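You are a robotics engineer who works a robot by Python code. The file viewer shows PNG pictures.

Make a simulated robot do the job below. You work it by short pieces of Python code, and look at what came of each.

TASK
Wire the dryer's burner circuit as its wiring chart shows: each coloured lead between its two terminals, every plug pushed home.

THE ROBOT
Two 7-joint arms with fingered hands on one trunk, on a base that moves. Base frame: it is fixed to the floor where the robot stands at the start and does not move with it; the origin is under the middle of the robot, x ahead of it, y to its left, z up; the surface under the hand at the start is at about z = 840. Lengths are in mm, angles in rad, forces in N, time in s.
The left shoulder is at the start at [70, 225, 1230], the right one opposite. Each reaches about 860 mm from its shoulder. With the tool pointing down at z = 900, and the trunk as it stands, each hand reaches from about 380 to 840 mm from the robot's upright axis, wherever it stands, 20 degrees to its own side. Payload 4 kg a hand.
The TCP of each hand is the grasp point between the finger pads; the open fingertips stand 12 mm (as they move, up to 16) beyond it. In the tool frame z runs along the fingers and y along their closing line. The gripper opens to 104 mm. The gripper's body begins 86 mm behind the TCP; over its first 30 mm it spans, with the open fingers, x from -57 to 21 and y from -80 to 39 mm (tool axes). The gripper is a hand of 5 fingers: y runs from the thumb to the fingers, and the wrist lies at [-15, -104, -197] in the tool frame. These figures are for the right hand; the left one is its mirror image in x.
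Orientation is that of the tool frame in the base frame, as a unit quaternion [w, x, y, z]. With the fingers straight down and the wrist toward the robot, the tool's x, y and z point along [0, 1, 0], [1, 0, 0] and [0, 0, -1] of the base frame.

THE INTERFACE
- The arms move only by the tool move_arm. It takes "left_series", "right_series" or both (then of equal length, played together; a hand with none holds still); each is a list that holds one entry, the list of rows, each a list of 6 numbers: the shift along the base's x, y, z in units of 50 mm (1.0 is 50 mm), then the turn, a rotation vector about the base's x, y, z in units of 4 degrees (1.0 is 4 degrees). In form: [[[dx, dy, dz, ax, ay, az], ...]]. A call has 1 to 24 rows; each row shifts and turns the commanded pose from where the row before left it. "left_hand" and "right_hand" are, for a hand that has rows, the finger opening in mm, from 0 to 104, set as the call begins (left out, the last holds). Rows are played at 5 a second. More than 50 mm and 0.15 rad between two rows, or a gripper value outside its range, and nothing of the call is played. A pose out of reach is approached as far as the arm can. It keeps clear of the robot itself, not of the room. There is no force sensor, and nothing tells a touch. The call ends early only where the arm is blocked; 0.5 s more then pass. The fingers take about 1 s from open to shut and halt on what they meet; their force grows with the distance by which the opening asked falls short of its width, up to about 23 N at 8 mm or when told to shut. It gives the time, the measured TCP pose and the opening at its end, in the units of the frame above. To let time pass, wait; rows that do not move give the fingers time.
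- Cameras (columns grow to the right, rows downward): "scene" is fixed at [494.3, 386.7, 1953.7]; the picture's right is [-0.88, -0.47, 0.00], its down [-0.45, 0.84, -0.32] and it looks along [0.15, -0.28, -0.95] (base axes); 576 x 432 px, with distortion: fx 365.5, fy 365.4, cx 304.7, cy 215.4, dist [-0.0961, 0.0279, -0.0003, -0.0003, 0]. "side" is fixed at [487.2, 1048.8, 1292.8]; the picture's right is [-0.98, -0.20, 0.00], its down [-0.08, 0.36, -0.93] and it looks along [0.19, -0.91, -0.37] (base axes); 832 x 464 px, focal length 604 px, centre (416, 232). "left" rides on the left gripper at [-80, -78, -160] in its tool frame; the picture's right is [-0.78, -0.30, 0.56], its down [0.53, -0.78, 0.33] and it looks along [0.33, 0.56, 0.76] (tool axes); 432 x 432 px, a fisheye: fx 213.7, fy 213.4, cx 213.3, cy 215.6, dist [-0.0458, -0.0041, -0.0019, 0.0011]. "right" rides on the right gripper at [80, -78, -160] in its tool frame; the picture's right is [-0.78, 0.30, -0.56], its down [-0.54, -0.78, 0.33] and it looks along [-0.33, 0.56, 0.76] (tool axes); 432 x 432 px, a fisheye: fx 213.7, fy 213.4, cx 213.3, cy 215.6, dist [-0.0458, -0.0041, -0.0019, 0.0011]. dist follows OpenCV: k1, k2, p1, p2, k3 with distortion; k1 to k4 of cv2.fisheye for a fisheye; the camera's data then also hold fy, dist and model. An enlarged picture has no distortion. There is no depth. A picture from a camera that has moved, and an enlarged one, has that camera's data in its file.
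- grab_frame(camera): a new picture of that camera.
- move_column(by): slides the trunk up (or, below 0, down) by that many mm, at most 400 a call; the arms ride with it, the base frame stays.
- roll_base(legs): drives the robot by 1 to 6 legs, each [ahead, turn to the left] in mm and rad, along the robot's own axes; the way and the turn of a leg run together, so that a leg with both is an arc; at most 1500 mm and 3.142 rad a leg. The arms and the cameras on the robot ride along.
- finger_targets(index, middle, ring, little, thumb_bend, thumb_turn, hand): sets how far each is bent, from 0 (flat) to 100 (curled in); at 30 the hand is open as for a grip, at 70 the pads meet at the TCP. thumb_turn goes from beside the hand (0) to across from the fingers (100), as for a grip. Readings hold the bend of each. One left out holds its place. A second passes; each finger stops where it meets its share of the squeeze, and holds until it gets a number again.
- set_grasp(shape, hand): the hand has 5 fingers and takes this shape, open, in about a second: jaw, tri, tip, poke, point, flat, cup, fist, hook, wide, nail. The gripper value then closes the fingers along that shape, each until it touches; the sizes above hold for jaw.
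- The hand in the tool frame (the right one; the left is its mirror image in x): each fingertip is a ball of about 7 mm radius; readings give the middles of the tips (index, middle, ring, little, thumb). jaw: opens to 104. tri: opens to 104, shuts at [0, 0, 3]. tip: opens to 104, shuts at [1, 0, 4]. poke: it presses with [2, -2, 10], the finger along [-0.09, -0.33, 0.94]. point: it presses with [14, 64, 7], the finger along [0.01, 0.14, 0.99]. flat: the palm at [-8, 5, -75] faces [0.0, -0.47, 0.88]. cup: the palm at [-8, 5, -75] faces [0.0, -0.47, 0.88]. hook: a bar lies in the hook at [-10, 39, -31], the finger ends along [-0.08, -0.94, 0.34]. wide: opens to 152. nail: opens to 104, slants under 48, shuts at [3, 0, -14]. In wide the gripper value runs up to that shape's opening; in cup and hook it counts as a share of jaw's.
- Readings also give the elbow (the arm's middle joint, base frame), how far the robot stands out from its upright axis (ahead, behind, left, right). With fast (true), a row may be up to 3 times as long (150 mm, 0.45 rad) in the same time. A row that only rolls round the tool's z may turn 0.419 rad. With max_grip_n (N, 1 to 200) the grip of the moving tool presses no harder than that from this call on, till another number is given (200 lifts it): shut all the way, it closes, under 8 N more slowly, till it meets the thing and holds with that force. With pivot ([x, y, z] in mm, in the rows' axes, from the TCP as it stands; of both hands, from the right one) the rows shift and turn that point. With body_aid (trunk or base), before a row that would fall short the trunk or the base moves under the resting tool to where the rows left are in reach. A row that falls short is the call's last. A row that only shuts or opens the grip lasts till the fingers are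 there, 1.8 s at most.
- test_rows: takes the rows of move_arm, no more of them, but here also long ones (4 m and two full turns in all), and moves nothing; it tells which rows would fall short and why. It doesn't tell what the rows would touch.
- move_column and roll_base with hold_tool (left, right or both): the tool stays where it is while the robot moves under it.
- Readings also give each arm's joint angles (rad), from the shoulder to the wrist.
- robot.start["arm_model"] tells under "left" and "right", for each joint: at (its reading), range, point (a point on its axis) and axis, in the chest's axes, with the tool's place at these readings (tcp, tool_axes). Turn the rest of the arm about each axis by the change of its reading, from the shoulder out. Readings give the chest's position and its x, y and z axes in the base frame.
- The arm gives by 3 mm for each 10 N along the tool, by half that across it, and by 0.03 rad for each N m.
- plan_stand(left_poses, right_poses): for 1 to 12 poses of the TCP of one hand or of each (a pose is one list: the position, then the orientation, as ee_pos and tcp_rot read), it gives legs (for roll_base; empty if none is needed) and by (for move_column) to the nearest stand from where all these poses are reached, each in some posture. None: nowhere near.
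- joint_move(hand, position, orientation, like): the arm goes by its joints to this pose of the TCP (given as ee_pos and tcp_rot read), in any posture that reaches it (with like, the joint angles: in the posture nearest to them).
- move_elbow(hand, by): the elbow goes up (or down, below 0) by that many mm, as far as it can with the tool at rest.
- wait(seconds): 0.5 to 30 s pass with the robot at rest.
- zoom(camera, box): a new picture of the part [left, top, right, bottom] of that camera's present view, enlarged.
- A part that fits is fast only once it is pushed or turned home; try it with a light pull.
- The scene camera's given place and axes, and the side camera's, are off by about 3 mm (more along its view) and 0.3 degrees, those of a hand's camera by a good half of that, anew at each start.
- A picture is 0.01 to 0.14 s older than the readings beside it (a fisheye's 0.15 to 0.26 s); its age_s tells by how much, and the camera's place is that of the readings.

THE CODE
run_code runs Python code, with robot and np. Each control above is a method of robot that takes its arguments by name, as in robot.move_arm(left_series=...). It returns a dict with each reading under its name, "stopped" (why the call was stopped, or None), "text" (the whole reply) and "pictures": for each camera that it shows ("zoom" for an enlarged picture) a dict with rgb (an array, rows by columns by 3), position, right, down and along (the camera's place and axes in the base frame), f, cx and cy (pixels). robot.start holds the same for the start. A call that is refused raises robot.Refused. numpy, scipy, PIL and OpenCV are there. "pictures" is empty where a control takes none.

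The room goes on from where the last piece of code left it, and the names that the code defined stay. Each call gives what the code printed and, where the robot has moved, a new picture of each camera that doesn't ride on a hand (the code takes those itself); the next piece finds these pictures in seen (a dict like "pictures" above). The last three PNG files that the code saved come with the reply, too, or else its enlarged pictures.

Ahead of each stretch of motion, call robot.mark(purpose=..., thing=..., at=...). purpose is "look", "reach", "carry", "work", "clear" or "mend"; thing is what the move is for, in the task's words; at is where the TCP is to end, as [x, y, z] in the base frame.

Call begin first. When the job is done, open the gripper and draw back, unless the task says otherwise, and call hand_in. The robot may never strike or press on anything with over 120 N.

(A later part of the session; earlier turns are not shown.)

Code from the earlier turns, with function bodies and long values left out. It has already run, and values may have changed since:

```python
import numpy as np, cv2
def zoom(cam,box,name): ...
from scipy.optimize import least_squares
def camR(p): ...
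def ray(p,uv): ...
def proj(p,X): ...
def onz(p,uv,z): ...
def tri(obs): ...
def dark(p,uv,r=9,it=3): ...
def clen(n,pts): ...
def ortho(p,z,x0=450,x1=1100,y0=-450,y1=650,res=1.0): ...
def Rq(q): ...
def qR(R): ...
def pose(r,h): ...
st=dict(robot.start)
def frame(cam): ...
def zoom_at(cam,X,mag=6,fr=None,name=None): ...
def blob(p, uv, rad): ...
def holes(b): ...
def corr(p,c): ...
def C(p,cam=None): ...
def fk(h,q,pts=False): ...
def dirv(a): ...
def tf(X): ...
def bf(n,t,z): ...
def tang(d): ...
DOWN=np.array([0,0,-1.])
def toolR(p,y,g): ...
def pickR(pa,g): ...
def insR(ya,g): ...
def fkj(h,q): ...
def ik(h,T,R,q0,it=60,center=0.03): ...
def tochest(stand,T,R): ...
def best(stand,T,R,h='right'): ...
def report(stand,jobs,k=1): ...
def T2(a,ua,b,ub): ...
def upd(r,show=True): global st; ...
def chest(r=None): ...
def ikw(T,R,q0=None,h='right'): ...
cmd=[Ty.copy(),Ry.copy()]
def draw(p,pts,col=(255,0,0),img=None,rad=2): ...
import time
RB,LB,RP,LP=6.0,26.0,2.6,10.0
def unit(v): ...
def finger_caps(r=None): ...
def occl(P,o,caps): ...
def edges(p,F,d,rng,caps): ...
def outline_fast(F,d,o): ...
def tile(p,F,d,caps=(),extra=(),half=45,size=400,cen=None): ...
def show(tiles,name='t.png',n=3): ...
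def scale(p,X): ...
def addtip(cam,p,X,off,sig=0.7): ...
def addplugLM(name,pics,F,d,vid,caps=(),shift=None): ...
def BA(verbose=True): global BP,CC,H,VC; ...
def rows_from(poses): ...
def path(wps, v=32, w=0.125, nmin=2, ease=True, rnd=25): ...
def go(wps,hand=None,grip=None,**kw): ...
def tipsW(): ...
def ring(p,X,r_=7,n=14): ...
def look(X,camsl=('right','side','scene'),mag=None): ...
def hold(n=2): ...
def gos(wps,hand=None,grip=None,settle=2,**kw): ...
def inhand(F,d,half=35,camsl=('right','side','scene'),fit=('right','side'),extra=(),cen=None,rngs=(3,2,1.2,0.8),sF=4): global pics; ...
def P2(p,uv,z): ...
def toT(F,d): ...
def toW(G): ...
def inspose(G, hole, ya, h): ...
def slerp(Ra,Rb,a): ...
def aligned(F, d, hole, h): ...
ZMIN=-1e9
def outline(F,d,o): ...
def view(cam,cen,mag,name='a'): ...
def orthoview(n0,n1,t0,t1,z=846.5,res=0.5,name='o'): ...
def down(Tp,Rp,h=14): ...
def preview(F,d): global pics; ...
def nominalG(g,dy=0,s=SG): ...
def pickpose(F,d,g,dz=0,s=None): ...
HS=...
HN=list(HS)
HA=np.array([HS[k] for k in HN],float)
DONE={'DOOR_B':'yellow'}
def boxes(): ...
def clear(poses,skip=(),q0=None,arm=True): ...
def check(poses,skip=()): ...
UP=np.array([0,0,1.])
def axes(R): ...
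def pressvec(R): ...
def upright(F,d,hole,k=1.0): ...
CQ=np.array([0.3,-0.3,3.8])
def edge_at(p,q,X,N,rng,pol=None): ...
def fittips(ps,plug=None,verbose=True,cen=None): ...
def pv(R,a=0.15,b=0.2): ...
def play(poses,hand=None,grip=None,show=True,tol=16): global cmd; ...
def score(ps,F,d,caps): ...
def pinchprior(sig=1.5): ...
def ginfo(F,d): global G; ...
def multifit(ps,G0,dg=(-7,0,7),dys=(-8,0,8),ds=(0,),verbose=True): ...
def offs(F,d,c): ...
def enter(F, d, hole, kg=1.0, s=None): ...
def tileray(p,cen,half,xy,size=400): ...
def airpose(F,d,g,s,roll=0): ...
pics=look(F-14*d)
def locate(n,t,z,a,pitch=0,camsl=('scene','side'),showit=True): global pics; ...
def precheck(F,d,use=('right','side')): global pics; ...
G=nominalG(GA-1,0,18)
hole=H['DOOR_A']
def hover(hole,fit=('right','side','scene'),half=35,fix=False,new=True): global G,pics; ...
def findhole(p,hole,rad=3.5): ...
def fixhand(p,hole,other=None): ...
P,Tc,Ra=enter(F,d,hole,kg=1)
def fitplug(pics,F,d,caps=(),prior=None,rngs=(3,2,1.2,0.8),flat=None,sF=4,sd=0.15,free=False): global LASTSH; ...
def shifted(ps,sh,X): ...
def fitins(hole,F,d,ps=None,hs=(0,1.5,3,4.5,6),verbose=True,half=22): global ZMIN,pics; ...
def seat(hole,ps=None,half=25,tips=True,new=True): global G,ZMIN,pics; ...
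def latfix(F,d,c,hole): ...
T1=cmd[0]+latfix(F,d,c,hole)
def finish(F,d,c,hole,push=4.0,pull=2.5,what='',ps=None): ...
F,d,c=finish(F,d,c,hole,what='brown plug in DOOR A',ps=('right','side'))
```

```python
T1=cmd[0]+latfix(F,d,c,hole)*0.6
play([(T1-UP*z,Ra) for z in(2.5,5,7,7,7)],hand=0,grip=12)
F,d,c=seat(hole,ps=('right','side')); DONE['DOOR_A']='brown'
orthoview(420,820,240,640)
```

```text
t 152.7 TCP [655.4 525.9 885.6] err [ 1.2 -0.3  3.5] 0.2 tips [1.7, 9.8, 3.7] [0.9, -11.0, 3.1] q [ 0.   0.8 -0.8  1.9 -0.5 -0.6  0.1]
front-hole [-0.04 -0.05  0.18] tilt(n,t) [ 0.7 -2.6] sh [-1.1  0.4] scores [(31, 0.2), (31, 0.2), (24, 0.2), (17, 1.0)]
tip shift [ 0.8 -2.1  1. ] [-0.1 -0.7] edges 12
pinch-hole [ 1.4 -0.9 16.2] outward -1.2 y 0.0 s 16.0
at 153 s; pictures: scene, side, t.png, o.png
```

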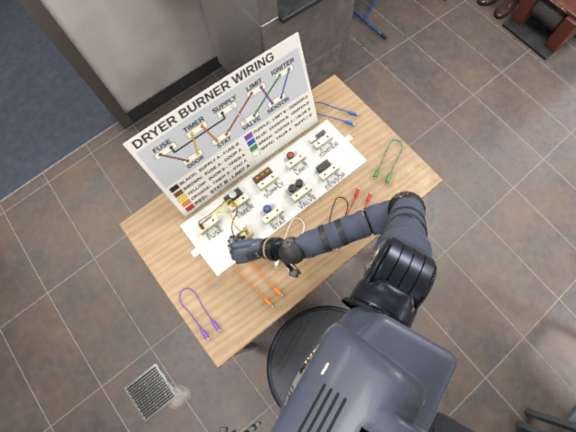

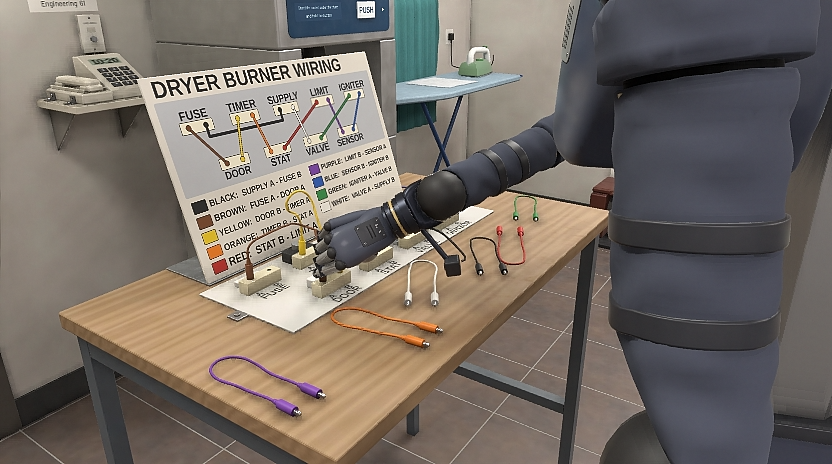

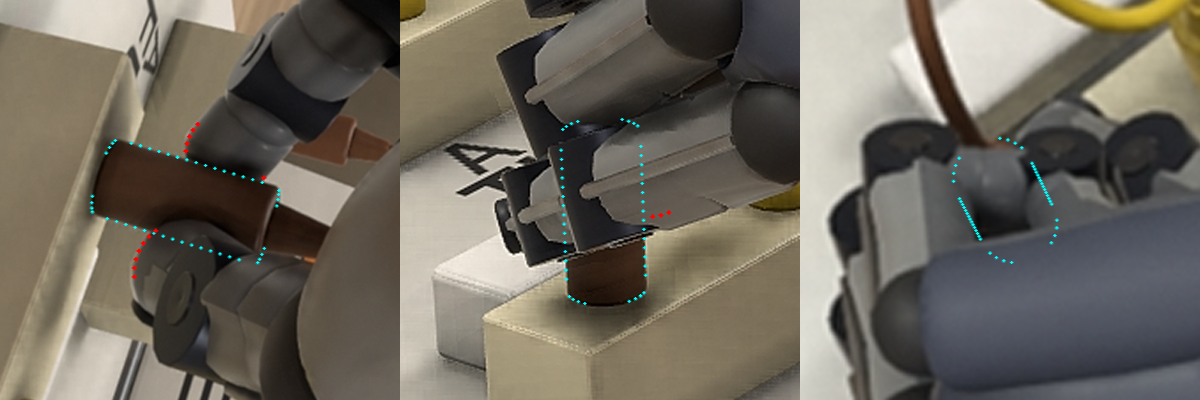

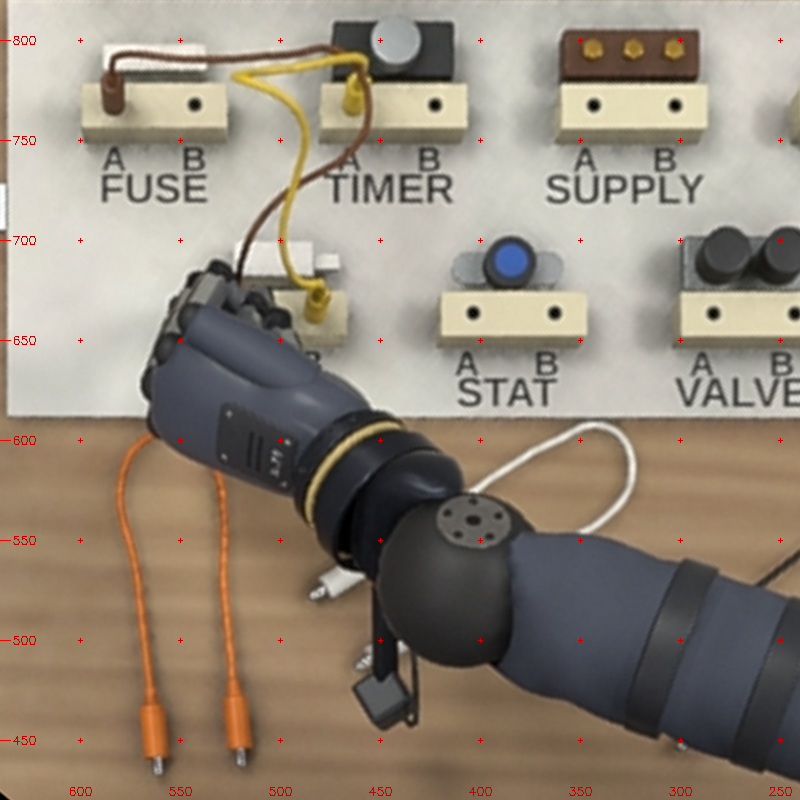

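```python
T1=cmd[0].copy()
play([(T1-UP*z,Ra) for z in(1.5,3.2,3.2,3.2)],hand=0,grip=16)
F,d,c=seat(hole,ps=('right','side'),tips=False)
def release(what,back=35,up=6,open_=20):
    T0=cmd[0].copy(); R0=cmd[1].copy(); T,R=pose(st,'right'); Tn=T0+(T-T0)*[.6,.6,1]
    robot.mark(purpose='clear',thing=what,at=list(Tn-R0[:,2]*back))
    play([(T0+(Tn-T0)*.7,R0),(Tn,R0)],hand=open_); return Tn-R0[:,2]*back+UP*up
Tr=release('brown plug in DOOR A')
pb1=bf(490.65,309.97,846.5)+dirv(126)*12.3
tfb=tf(pb1); print(tfb)
GA=52
F,d=bf(tfb[0],tfb[1]-2,846.6),dirv(126)
Tp,Rp=pickpose(F,d,GA,0)
robot.mark(purpose='reach',thing='black lead, first plug',at=list(Tp))
P=path([(Tr,cmd[1]),(Tr+UP*35+dirv(-140)*40,slerp(cmd[1],Rp,.25)),(Tp+UP*75,slerp(cmd[1],Rp,.95)),(Tp+UP*22,Rp)],v=34,w=0.135)
assert check(P,skip=['plug DOOR_A'])>0
play(P+[P[-1]],hand=24); time.sleep(.6)
F,d=locate(*tf(F),126,camsl=('scene','side','right'))
```

```text
t 153.6 TCP [654.6 525.8 885.1] err [ 0.5 -0.4  6.2] 0.6 tips [4.0, 8.8, 4.1] [0.9, -11.0, 3.1] q [ 0.   0.8 -0.8  1.9 -0.5 -0.6  0.1]
front-hole [ 0.04  0.04 -0.2 ] tilt(n,t) [0.6 1.9] sh [-1.7 -0.4] scores [(28, -0.2), (28, -0.2), (19, -0.2), (8, 6.2)]
t 154.5 TCP [656.1 525.5 885.3] err [ 1.6 -0.4  0.2] 0.3 tips [2.9, 15.1, 3.9] [1.5, -17.2, 3.6] q [ 0.   0.8 -0.8  1.9 -0.5 -0.6  0.1]
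[483.42 319.92 846.5 ]
rows 17 ik 394.8 margin 0.0 | plug DOOR_B:20(ttip,0), DOOR:21(ttip,0), table:29(lpip,16), DOORc:37(itip,0)
t 159.3 TCP [495.8 304.9 872.9] err [2.2 0.9 1.5] 0.3 tips [0.0, 18.9, 4.3] [-0.1, -20.1, 3.4] q [-0.7  0.6  0.4  1.8  1.7 -1.1 -0.7]
plug F [484.8 318.  847.1] ang 125.6 pitch 1.7 score 43
at 159 s; pictures: scene, side, t.png, l.png
```

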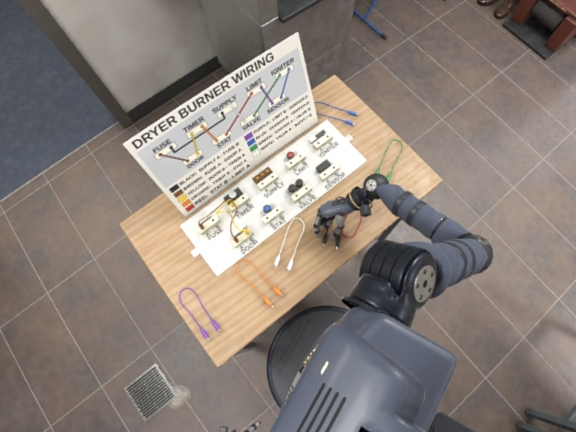

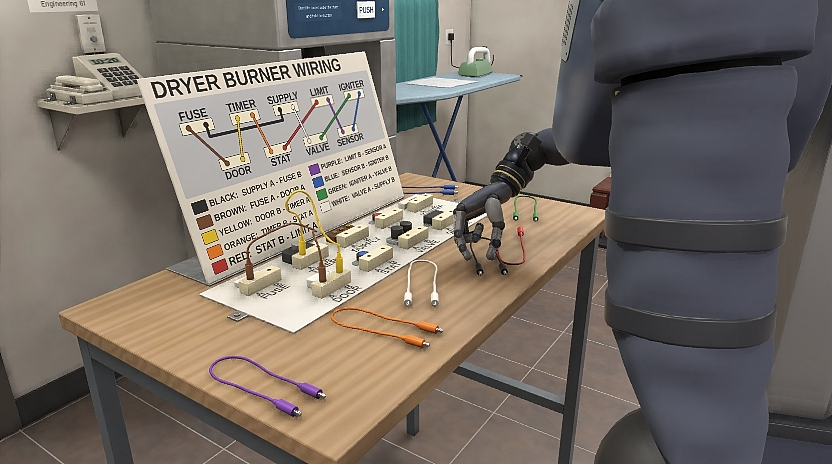

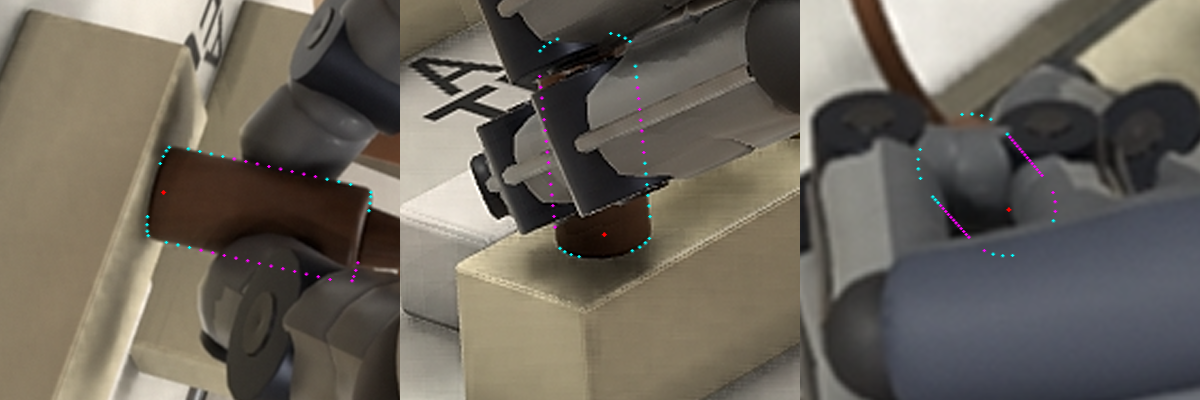

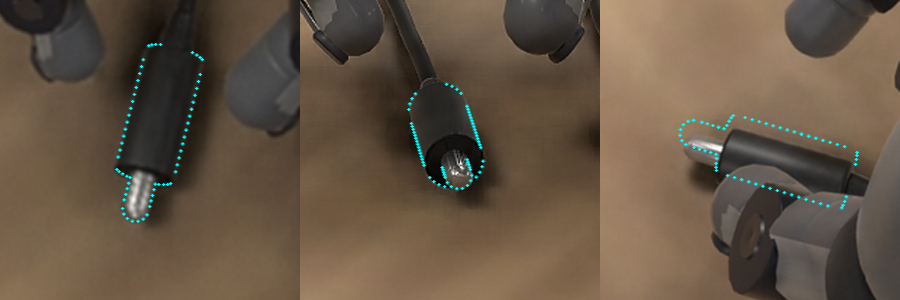

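```python
F,d,n,e=fitplug(pics[:2],F,d,caps=finger_caps()); print(tf(F),tang(d),d[2])
pics=[pics[2],pics[1],pics[0]]
c=fittips(pics[1:],(F,d),verbose=False); bias=c-(cmd[0]+cmd[1]@CQ); print('bias',tf(bias))
Tp,Rp=pickpose(F,d,GA,-3.0,s=16); Tp=Tp-bias*[1,1,0.5]
play([(Tp+UP*z,Rp) for z in(16,9,4,1.5,0,0)])
play([(Tp,Rp)]*4,hand=0,grip=7)
time.sleep(.6); pics=look(F-12*d); F,d,n,e=fitplug(pics[1:],F,d,caps=finger_caps()); c=fittips(pics[1:],(F,d)); print(tf(F),tf(c)); offs(F,d,c)
```

```text
[484.59 318.24 847.06] 126.00408879868081 0.01865457700772812
bias [2.42 0.25 2.19]
t 161.0 TCP [496.  302.5 849.5] err [ 3.1 -0.8  4. ] 0.3 tips [1.9, 11.0, 2.7] [3.0, -12.2, 1.7] q [-0.7  0.6  0.4  1.7  1.7 -1.1 -0.7]
t 162.1 TCP [496.6 304.  850.2] err [3.7 0.7 4.7] 0.3 tips [1.1, 9.6, 3.3] [1.6, -12.1, 2.1] q [-0.7  0.6  0.4  1.7  1.7 -1.1 -0.7]
tip shift [ 0.7 -1.3 -2.7] [0.1 0. ] edges 18
[484.26 317.99 846.94] [494.67 304.18 846.19]
outward -0.3 y -0.6 s 17.3
at 162 s; pictures: scene, side, t.png
```

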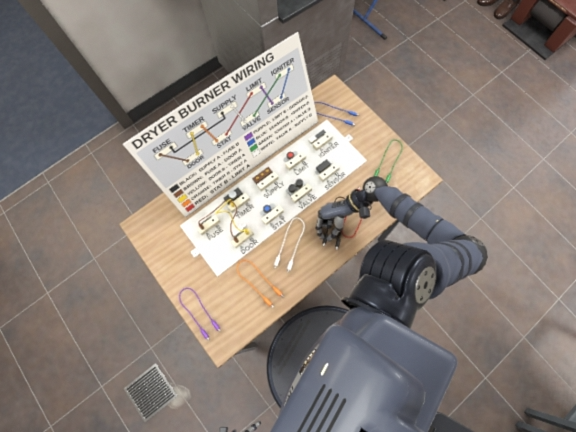

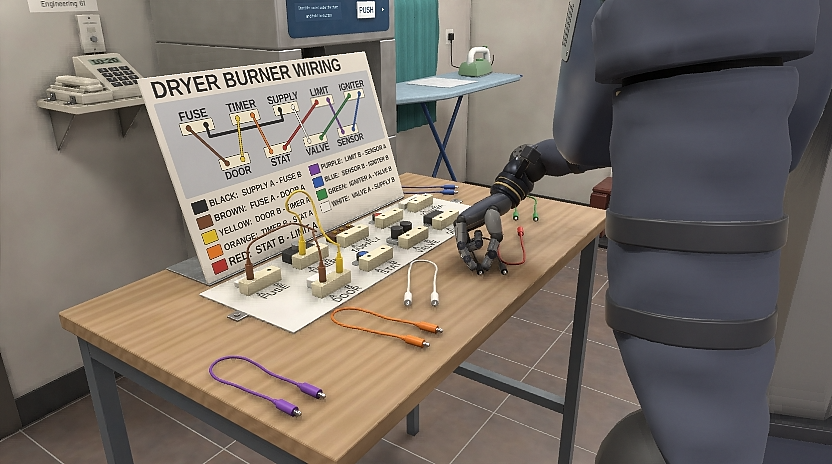

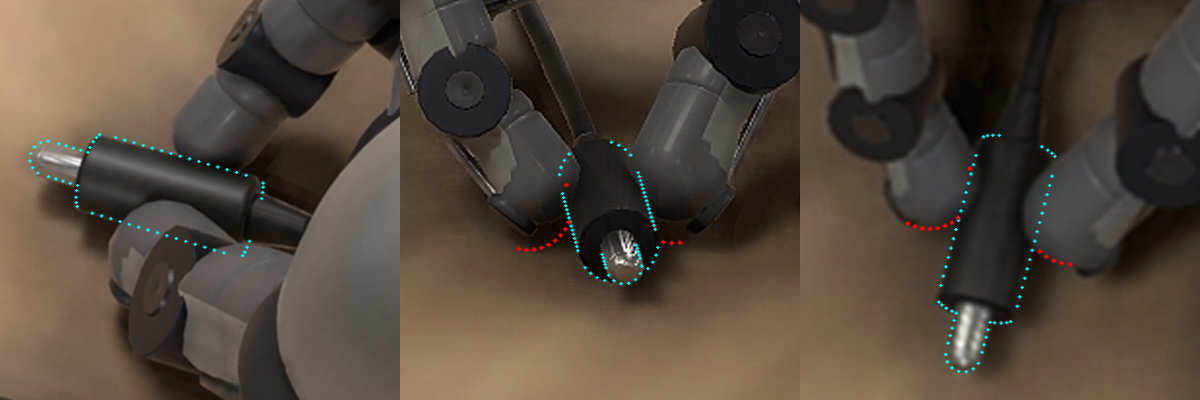

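```python
def shallowG(g,s,x=2.0,dy=0):
    G=nominalG(g,dy,s); sg=np.sign(g); return (G[0]+np.array([-sg*G[1][2],0,sg*G[1][0]])*x,G[1])
G=shallowG(GA,17.3)
hole=H['SUPPLY_A']; Ti,Ri=inspose(G,hole,75,10)
robot.mark(purpose='carry',thing='black lead, first plug to SUPPLY A',at=list(Ti-UP*20))
T0=cmd[0].copy()
P=[(T0+UP*5,Rp),(T0+UP*14,Rp)]; old=cmd; cmd=[P[-1][0],Rp]
P+=path([(T0+UP*60+dirv(10)*25,slerp(Rp,Ri,.2)),(Ti+UP*55+dirv(185)*50,slerp(Rp,Ri,.9)),(Ti+UP*22,Ri),(Ti,Ri)],v=32,w=0.13,rnd=20); cmd=old
assert check(P)>0
play(P+[P[-1]]*2,hand=0,grip=5); time.sleep(.6)
F,d=hover(hole,fit=('right','side'),fix=True)
```

```text
rows 18 ik 0.0 margin 0.39 | table:8(lpip,0), SUPPLY:30(itip,17), SUPPLYc:36(itip,17), TIMER:50(idip,17)
t 166.3 TCP [755.3 347.9 906.1] err [ 1.5 -0.9 -1.1] 0.1 tips [1.8, 4.7, 3.2] [-0.2, -5.2, 3.5] q [-0.3  0.7 -0.   1.8  0.7 -0.4 -1.1]
PLUG LOST?
hand cam shift mm [-1.8 -0.7] area 1.0
scores [23, 20, 17, 15, 13, 13, 12, 11, 10]
gamma 60.8 dy -1.9 s 17.5 outward 0.2 tip dist 9.9
tip-hole [-6. -3.  9.] tilt [ 9.  -0.4]
outward -0.4 y -2.0 s 18.3
at 166 s; pictures: scene, side, t.png
```

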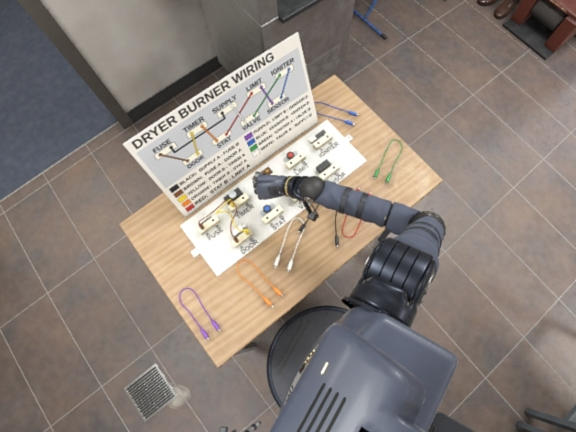

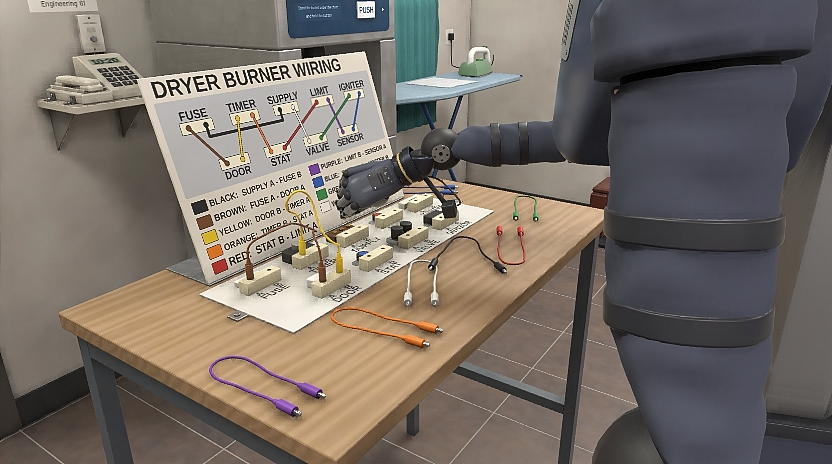

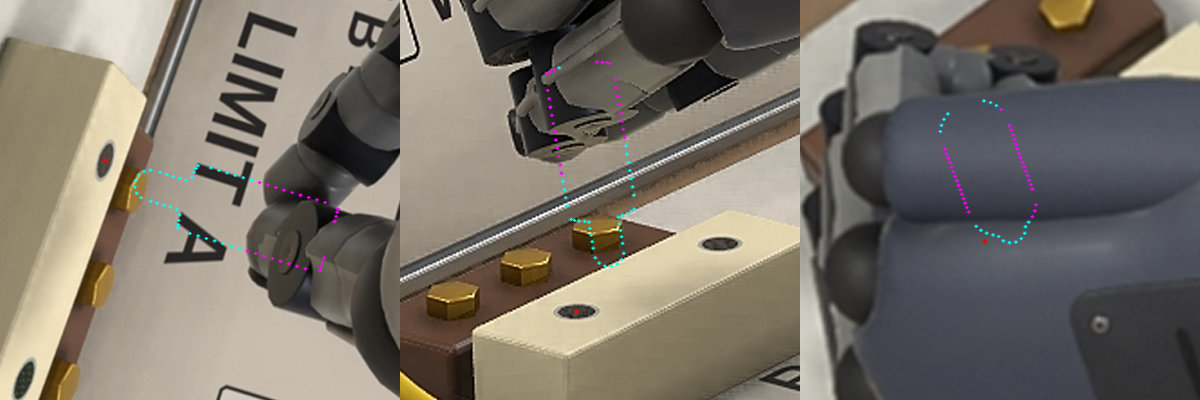

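```python
orthoview(420,660,160,520); zoom('side',[390,205,540,315],'a')
```

```text
at 166 s; pictures: o.png, a.png
```

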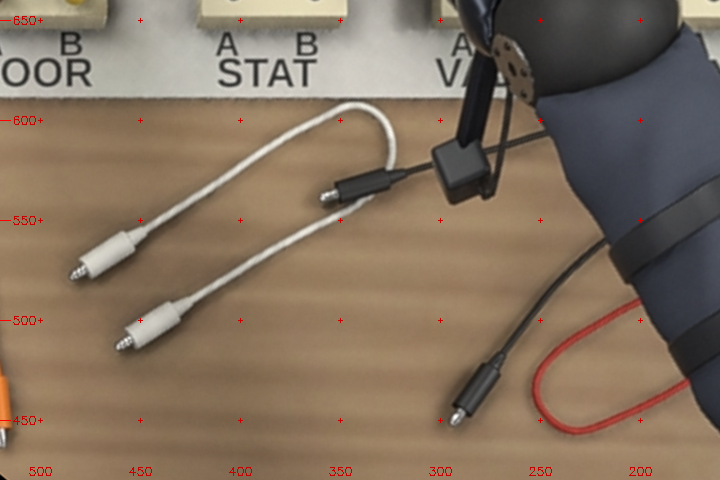

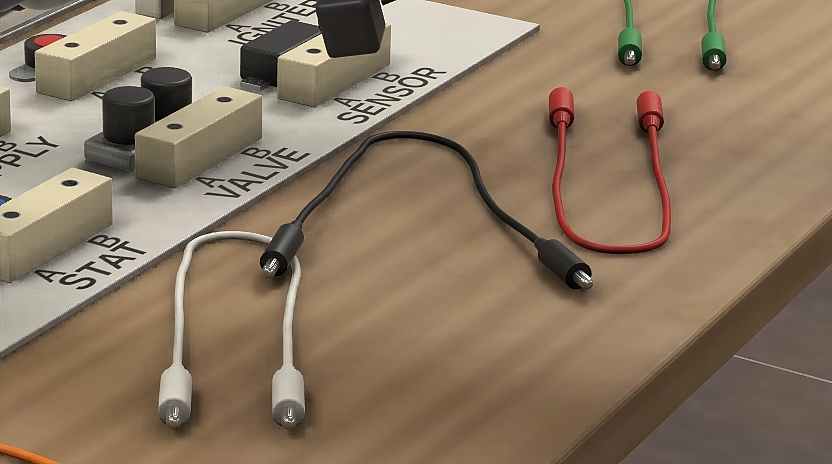

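```python
F,d=locate(456,287,846.7,143,showit=False)
GA=60; Rp=pickR(tang(d),GA); CN=np.array([3,0,-12.])
Tp=F-16*d-Rp@CN
robot.mark(purpose='mend',thing='black lead (plug slipped out), other plug',at=list(Tp))
T0=cmd[0].copy()
P=path([(T0+UP*35+dirv(180)*40,slerp(cmd[1],Rp,.15)),(Tp+UP*85,slerp(cmd[1],Rp,.95)),(Tp+UP*45,Rp)],v=36,w=0.135)
assert check(P)>0
play(P[:5],hand=24)
r=upd(robot.set_grasp(shape='nail',hand='right'))
play(P[5:]+[P[-1]]*2,hand=22); time.sleep(.8)
print(st['right_fingertips'],st['right_bend'],st['right_finger_gap'])
T,R=pose(st,'right'); X=T+R@CN
pics=look(X); tw=tipsW()
grid=[T+R@np.array([0,y,z]) for y in range(-30,31,10) for z in range(-30,11,10)]
show([tile(p,None,None,cen=X,extra=(grid if p['cam']=='side' else [])+tw,half=40,size=480) for p in pics])
```

```text
plug F [454.4 289.8 847.4] ang 143.6 pitch 0.8 score 75
rows 14 ik 0.0 margin 0.42 | SUPPLY:41(itip,0), table:42(idip,13), SUPPLYc:51(itip,0), VALVEc:59(tip,0)
t 167.7 TCP [643.3 328.4 935.9] err [ 0.8 -1.4 -0. ] 0.4 tips [0.4, 18.8, 3.6] [-0.2, -19.8, 3.0] q [-0.5  0.8  0.3  2.1  1.  -0.8 -0.9]
t 168.6 stop None TCP [643.7 328.7 935.8] gap 94.0 q [-0.54  0.79  0.27  2.07  1.04 -0.81 -0.85] elb [ 274.  100. 1135.] chest z 1339.2
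t 171.3 TCP [465.  281.3 879.4] err [ 0.5 -1.  -0.9] 0.3 tips [3.5, 18.0, -14.0] [1.6, -19.0, -15.0] q [-0.8  0.7  0.4  1.8  1.7 -1.2 -0.9]
[[3.5, 18.0, -14.0], [-9.2, -4.0, -46.5], [-25.2, -8.0, -55.0], [-37.5, -8.6, -61.6], [1.6, -19.0, -15.0]] [72.0, 93.0, 95.0, 96.0, 50.0, 100.0] 22.1
at 171 s; pictures: scene, side, t.png
```

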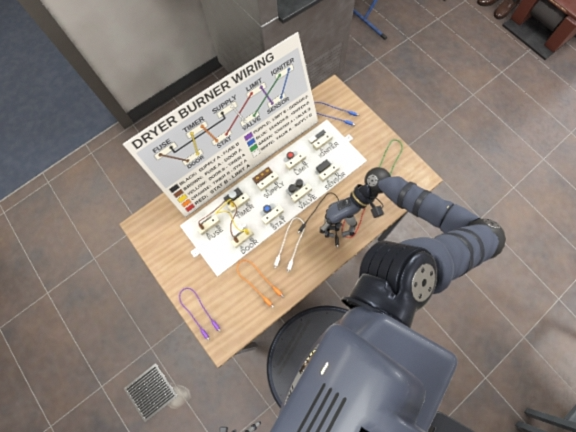

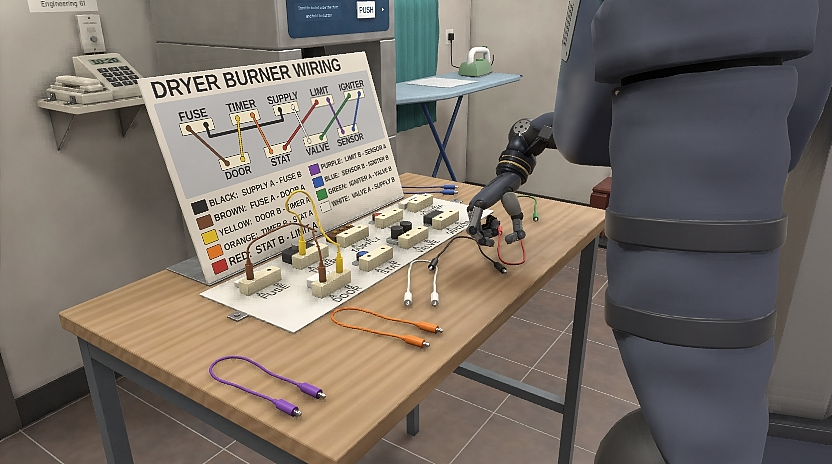

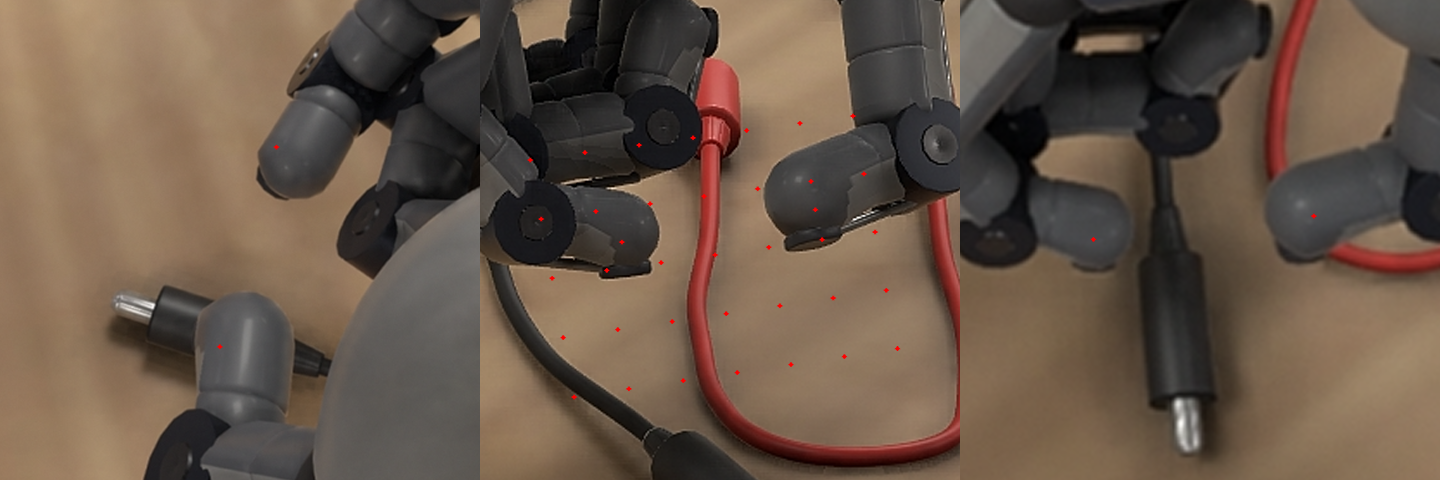

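```python
T,R=pose(st,'right'); Xc=T+R@np.array([85,-86,-171.])
ps=[zoom_at('scene',Xc,mag=6),zoom_at('side',Xc,mag=6)]
MR=np.array([[-0.78,0.30,-0.56],[-0.54,-0.78,0.33],[-0.33,0.56,0.76]]); L0=np.array([80,-78,-160.])
def cambox(a=14,b=14,c0=-28,c1=0): return np.array([L0+MR[0]*i*a+MR[1]*j*b+MR[2]*k for i in(-1,1) for j in(-1,1) for k in(c0,c1)])
show([tile(p,None,None,cen=Xc,extra=[T+R@x for x in cambox()],half=60,size=480) for p in ps])
print(cambox().round())
```

```text
[[ 108.  -87. -178.]
 [  98.  -71. -157.]
 [  93. -109. -169.]
 [  83.  -93. -148.]
 [  86.  -79. -194.]
 [  77.  -63. -172.]
 [  71. -100. -184.]
 [  62.  -85. -163.]]
at 171 s; pictures: t.png
```

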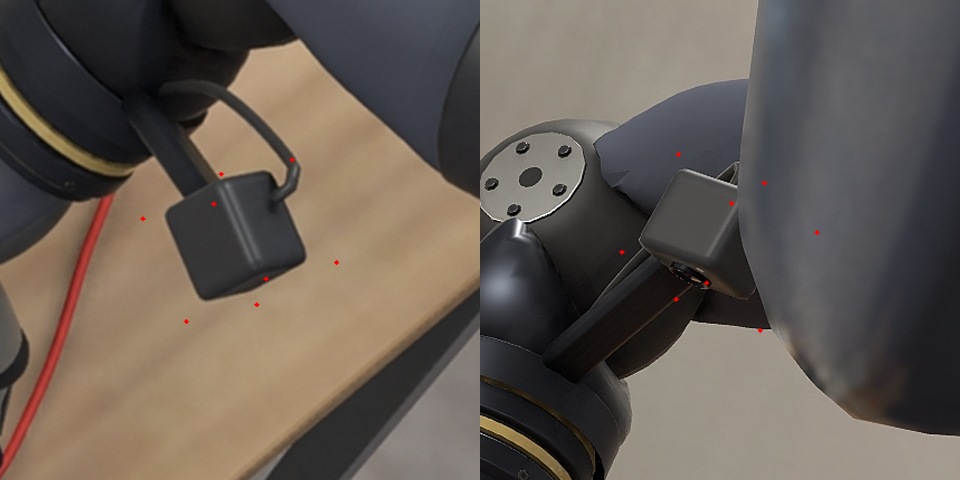

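```python
HS['cam']=(85,-86,-171,17); HS_tip=dict(HS)
HS_nail=dict(HS); HS_nail.update({'itip':(3,11,-14,7),'idip':(4,28,-18,8.5),'ipip':(5,42,-40,9),'ttip':(2,-11,-14,7.5),'tip':(2,-32,-19,9),'tmcp':(4,-38,-50,11)})
def sethand(hs):
    global HA; HA=np.array([hs[k] for k in HN],float)
sethand(HS_nail)
CN=np.array([2.6,-0.4,-14.4]); GA=63; Rp=pickR(tang(d),GA)
c_=F-15*d; c_[2]=841+8.3; Tp=c_-Rp@CN-bias*[.3,.3,0]
P=path([(Tp+UP*10,Rp)],v=14)+[(Tp+UP*z,Rp) for z in(5,2,0,0)]
print(clear(P))
robot.mark(purpose='reach',thing='black lead, first plug',at=list(Tp))
play(P)
play([(Tp,Rp)]*5,hand=0,grip=5); time.sleep(.5)
p0=look(F-12*d,('side',))
robot.mark(purpose='carry',thing='black lead, first plug to SUPPLY A',at=list(H['SUPPLY_A']+UP*10))
play([(Tp+UP*z,Rp) for z in(5,12,20,20,20)]); time.sleep(.6)
pics=look(F-12*d+UP*18); tw=tipsW()
show([tile(p0[0],None,None,cen=F-12*d,half=28)]+[tile(p,None,None,cen=F-12*d+UP*18,half=28) for p in pics],n=2)
```

```text
rows 9 ik 0.0 margin 0.46 | table:3(rpip,7), VALVE:89(lmcp,7), SENSOR:113(p1,7), VALVEc:114(lmcp,7)
2.9346025576129477
t 173.2 TCP [464.8 283.9 836.9] err [2.2 0.3 1.6] 0.3 tips [3.5, 18.0, -14.0] [1.6, -19.0, -15.0] q [-0.8  0.7  0.3  1.7  1.7 -1.1 -1. ]
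t 175.2 TCP [464.6 283.8 837. ] err [2.  0.2 1.7] 0.3 tips [4.3, 8.8, -12.5] [3.1, -12.6, -15.3] q [-0.8  0.7  0.3  1.7  1.7 -1.1 -1. ]
t 176.3 TCP [463.3 282.5 855.1] err [ 0.7 -1.1 -0.2] 0.4 tips [4.3, 8.8, -12.5] [3.1, -12.6, -15.3] q [-0.8  0.7  0.4  1.8  1.7 -1.1 -0.9]
at 176 s; pictures: scene, side, t.png
```

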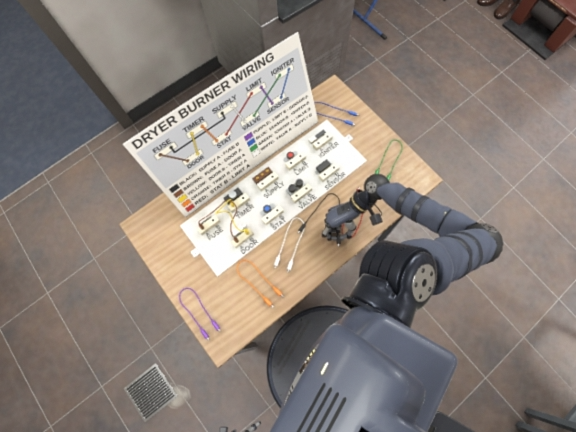

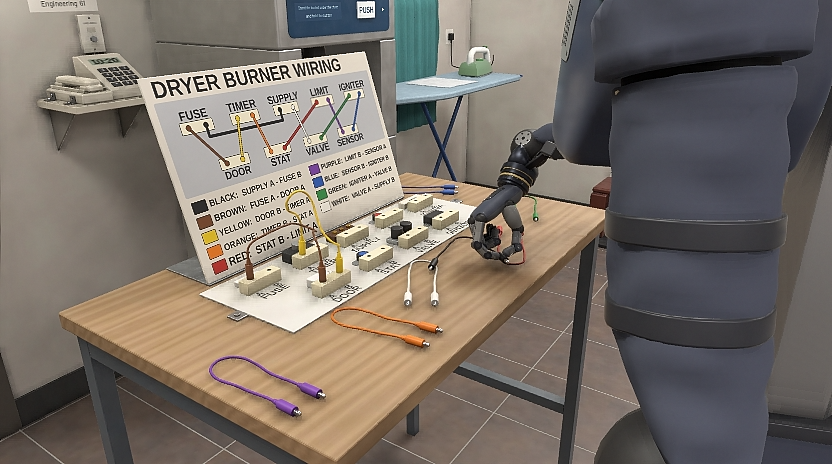

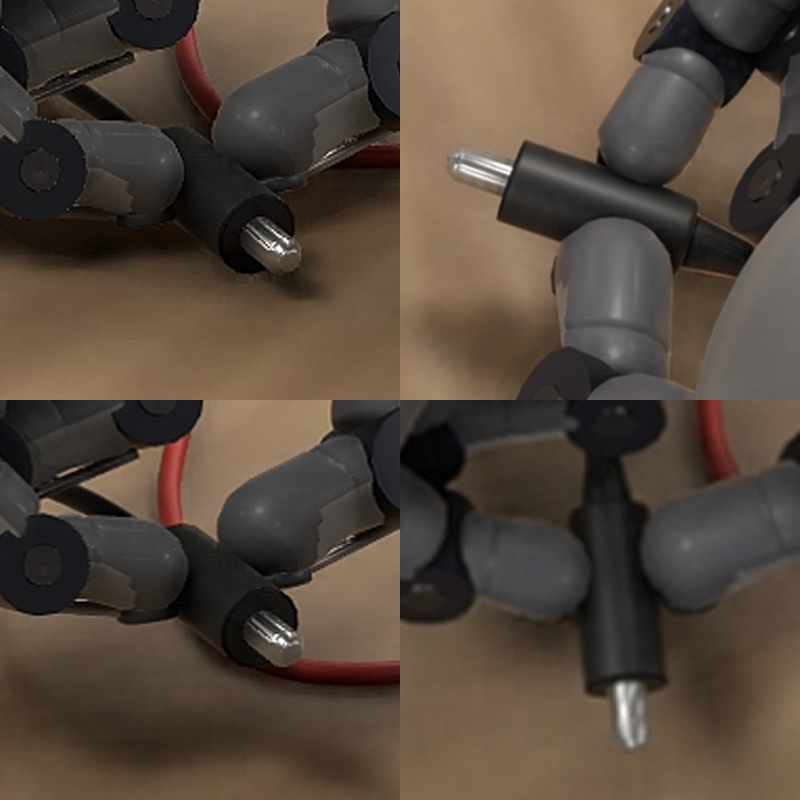

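```python
play(hold(5),hand=0,grip=16); time.sleep(1.0)
r=upd(robot.wait(seconds=0.5),False); print(r['right_fingertips'],r['right_finger_gap'])
pics=look(F-12*d+UP*18)
show([tile(p,None,None,cen=F-12*d+UP*18,half=28) for p in pics])
```

```text
t 177.4 TCP [463.7 282.5 855. ] err [ 1.1 -1.2 -0.3] 0.3 tips [3.2, 8.1, -12.8] [3.6, -13.3, -13.8] q [-0.8  0.7  0.4  1.8  1.7 -1.1 -0.9]
[[3.2, 8.1, -12.8], [-9.2, -1.8, -58.0], [-24.3, -5.1, -64.5], [-37.8, -6.2, -70.2], [3.6, -13.3, -13.8]] 4.4
at 178 s; pictures: scene, side, t.png
```

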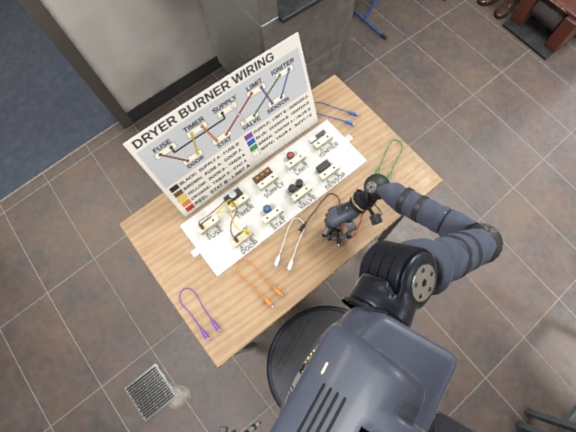

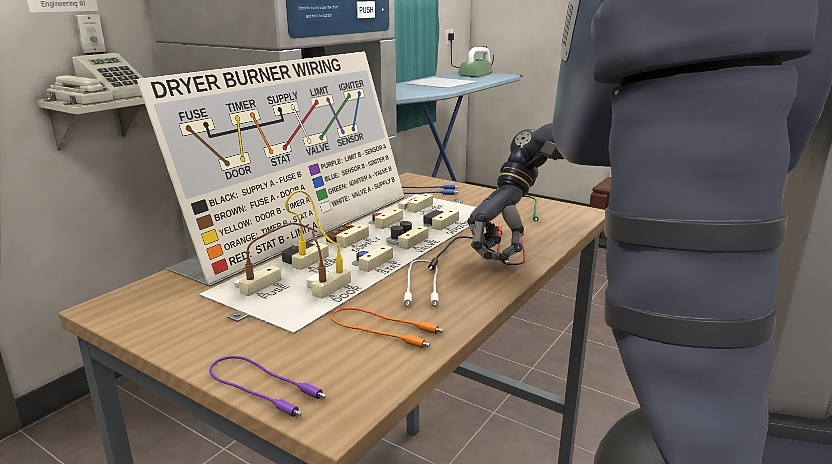

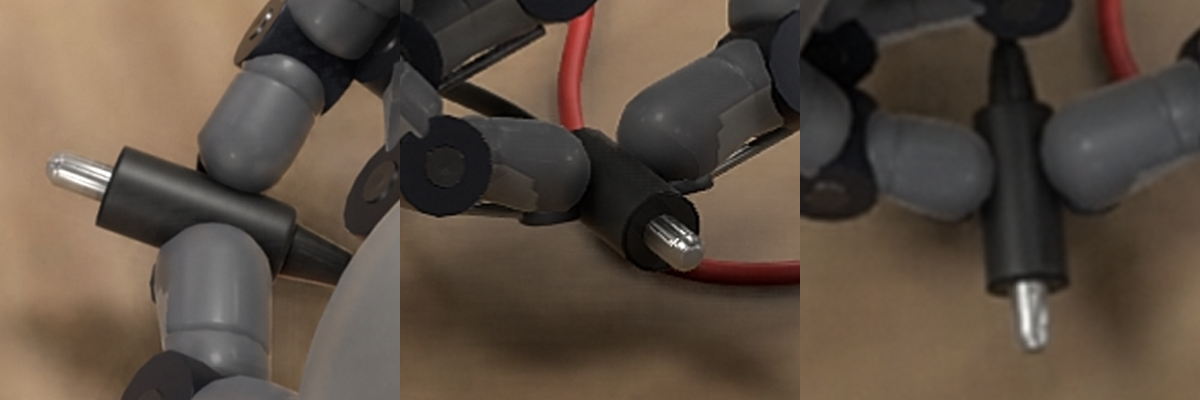

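```python
def finger_caps(r=None):
    r=r or st; T,R=pose(r,'right'); ft=np.array(r['right_fingertips'],float); caps=[]
    if r['right_shape']=='nail':
        a=ft[0]+[1,18,-4]; b=ft[4]+[0,-21,-5]
        segs=[(ft[0],a,7.5),(a,np.array([5,42,-40.]),8.5),(ft[4],b,8),(b,np.array([4,-38,-50.]),9),(np.array([-10,33,-29.]),np.array([-10,8,-32.]),8.5)]
    else: segs=[(ft[0],np.array([4,36+(ft[0][1]-13)*.3,-36]),8),(ft[4],np.array([3,-27+(ft[4][1]+13)*.5,-42]),8)]
    return [(T+R@a,T+R@b,r_) for a,b,r_ in segs]
def nailG(g,s,x=3.0,dy=0):
    dt=nominalG(g,dy)[1]; sg=np.sign(g); return (np.array([3.3,-1.5,-13.5])+s*dt+np.array([-sg*dt[2],0,sg*dt[0]])*x,dt)
def multifit(ps,G0,dg=(-7,0,7),dys=(-8,0,8),ds=(0,),verbose=False,free=False):
    caps=finger_caps(); g0=np.degrees(np.arctan2(G0[1][0],G0[1][2])); dy0=np.degrees(np.arcsin(G0[1][1])); ft=np.array(st['right_fingertips']); c=(ft[0]+ft[4])/2; s0=(G0[0]-c)@G0[1]; out=[]
    x0=3.0 if st['right_shape']=='nail' else 1.0
    for a in dg:
      for y in dys:
        for b in ds:
            dt=nominalG(g0+a,dy0+y)[1]; sg=np.sign(dt[0]); F,d=toW((c+(s0+b)*dt+np.array([-sg*dt[2],0,sg*dt[0]])*x0,dt))
            F,d,n,e=fitplug(ps,F,d,caps=caps,prior=pinchprior(3.5),rngs=(3,1.8,1.1,.7),free=free); out.append((score(shifted(ps,LASTSH,F),F,d,caps),F,d))
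    out.sort(key=lambda a:-a[0]); print('score',round(out[0][0]),end=' ')
    return out[0][1:]
F,d=multifit(pics,nailG(GA,15.5),free=True); ginfo(F,d); print(G)
hole=H['SUPPLY_A']; Ti,Ri=inspose(G,hole,80,10); clear([inspose(G,hole,80,-10)])
T0=cmd[0].copy()
P=path([(T0+UP*55+dirv(10)*40,slerp(Rp,Ri,.2)),(Ti+UP*55+dirv(185)*50,slerp(Rp,Ri,.9)),(Ti+UP*22,Ri),(Ti,Ri)],v=30,w=0.13,rnd=20)
assert check(P)>0
play(P+[P[-1]]*2,hand=0,grip=11); time.sleep(.6)
def hover(hole,fit=('right','side','scene'),half=35,fix=False,new=True):
    global pics,G
    F,d=toW(G); caps=finger_caps(); ft=np.array(st['right_fingertips'])
    if new: pics=look(F-2*d)
    if ft[0][1]-ft[4][1]<16: print('PLUG LOST?')
    ok=fixhand(pics[0],hole) if fix else False
    ps=[p for p in pics if p['cam'] in fit]
    F,d=multifit(ps,G,free=(not ok and len(ps)>2)); ginfo(F,d)
    print('tip-hole',tf(F+LP*d-hole).round(1),'tilt',np.degrees(tf(-d)[:2]).round(1))
    show([tile(p,F,d,caps=caps,extra=[hole],half=half,cen=F-2*d) for p in pics]); return F,d
F,d=hover(hole,fit=('right','side'),fix=True)
```

```text
score 64 gamma 64.2 dy 0.1 s 15.3 outward 3.6 tip dist 21.4
(array([15.63, -2.47, -3.4 ]), array([0.9 , 0.  , 0.44]))
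rows 1 ik 0.0 margin 0.91 | SUPPLY:9(itip,0), SUPPLYc:20(itip,0), table:20(cam,0), TIMER:21(ipip,0)
rows 16 ik 0.0 margin 0.38 | SUPPLY:29(itip,15), table:35(tip,0), SUPPLYc:36(itip,15), TIMER:39(idip,15)
t 181.6 TCP [771.6 346.6 900. ] err [ 3.  -1.2  0.1] 0.4 tips [3.9, 8.6, -13.1] [1.9, -13.2, -14.7] q [-0.3  0.7 -0.1  1.7  0.8 -0.1 -1.5]
hand cam shift mm [-0.6 -0.3] area 1.19
score 42 gamma 68.2 dy -0.7 s 15.5 outward 4.7 tip dist 21.8
tip-hole [ 1.7 -2.1 10.4] tilt [ 4.4 -0.2]
at 182 s; pictures: scene, side, t.png
```

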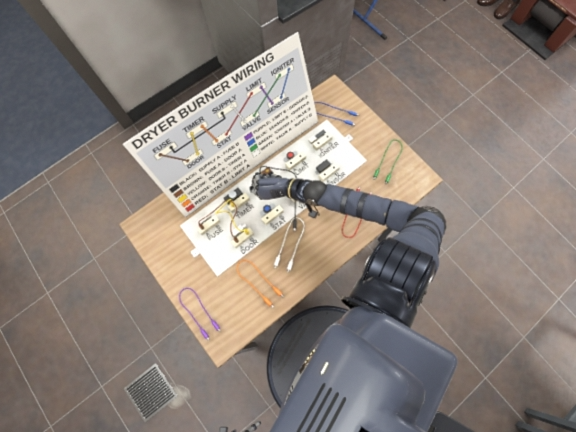

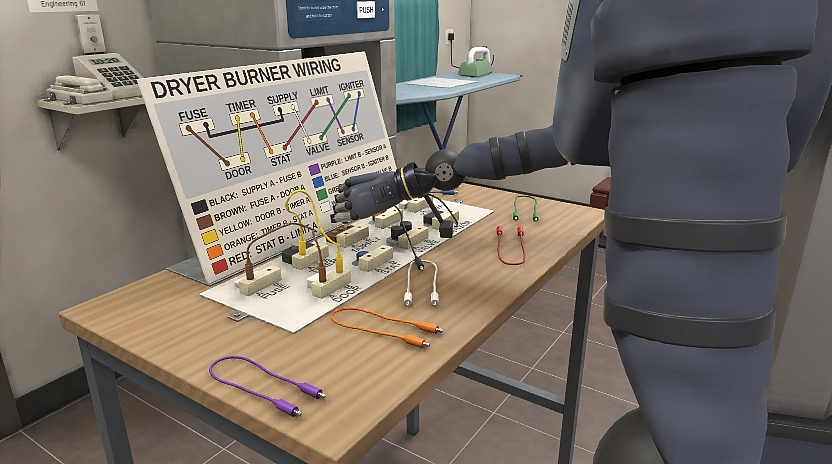

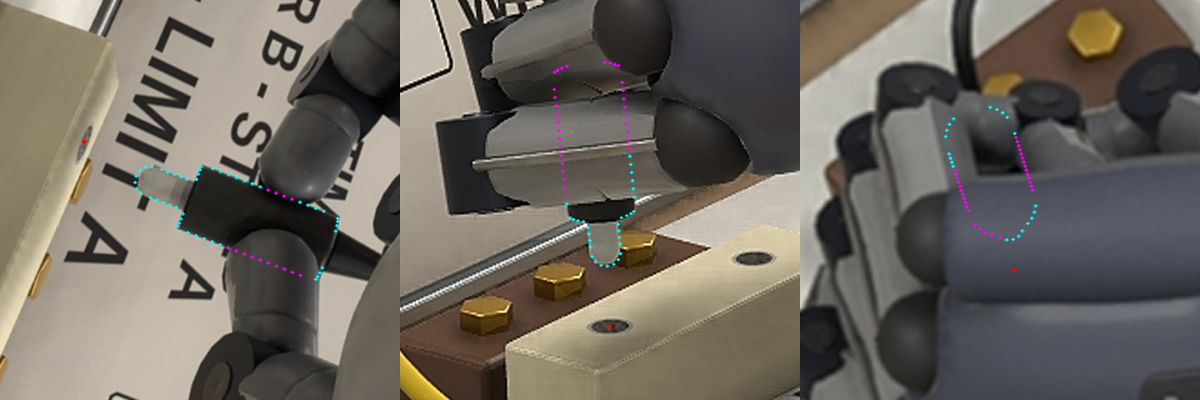

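```python
P,Tc,Ra=enter(F,d,hole,kg=0.5)
robot.mark(purpose='work',thing='black plug into SUPPLY A',at=list(Tc-UP*5))
assert clear(P+[(Tc-UP*6,Ra)])>2
play(P+[(Tc-UP*z,Ra) for z in(1.5,3,3,3)],hand=0,grip=14)
def seat(hole,ps=None,half=25,new=True):
    global pics,G
    if new: time.sleep(.6); pics=look(hole+[0,0,12])
    names=ps or ('right','side'); F,d=fitins(hole,None,DOWN,ps=[p for p in pics if p['cam'] in names],half=half); ginfo(F,d)
    tw=tipsW(); c=(tw[0]+tw[1])/2
    return F,d,c
F,d,c=seat(hole)
```

```text
rows 9 ik 0.0 margin 0.86 | SUPPLY:7(itip,8), table:11(cam,8), TIMER:20(ipip,8), SUPPLYc:22(itip,8)
t 184.9 TCP [766.8 349.8 882.8] err [ 1.8 -0.2  1. ] 0.2 tips [3.9, 8.6, -13.1] [1.2, -13.4, -14.6] q [-0.2  0.7 -0.2  1.6  0.8  0.  -1.5]
front-hole [-0.47  0.06  4.85] tilt(n,t) [-5.3  0.9] sh [-0.3 -0.9] scores [(27, 4.8), (25, 3.7), (24, 3.8), (23, 3.6)]
gamma 61.0 dy -0.4 s 14.3 outward 4.1 tip dist 22.0
at 185 s; pictures: scene, side, t.png
```

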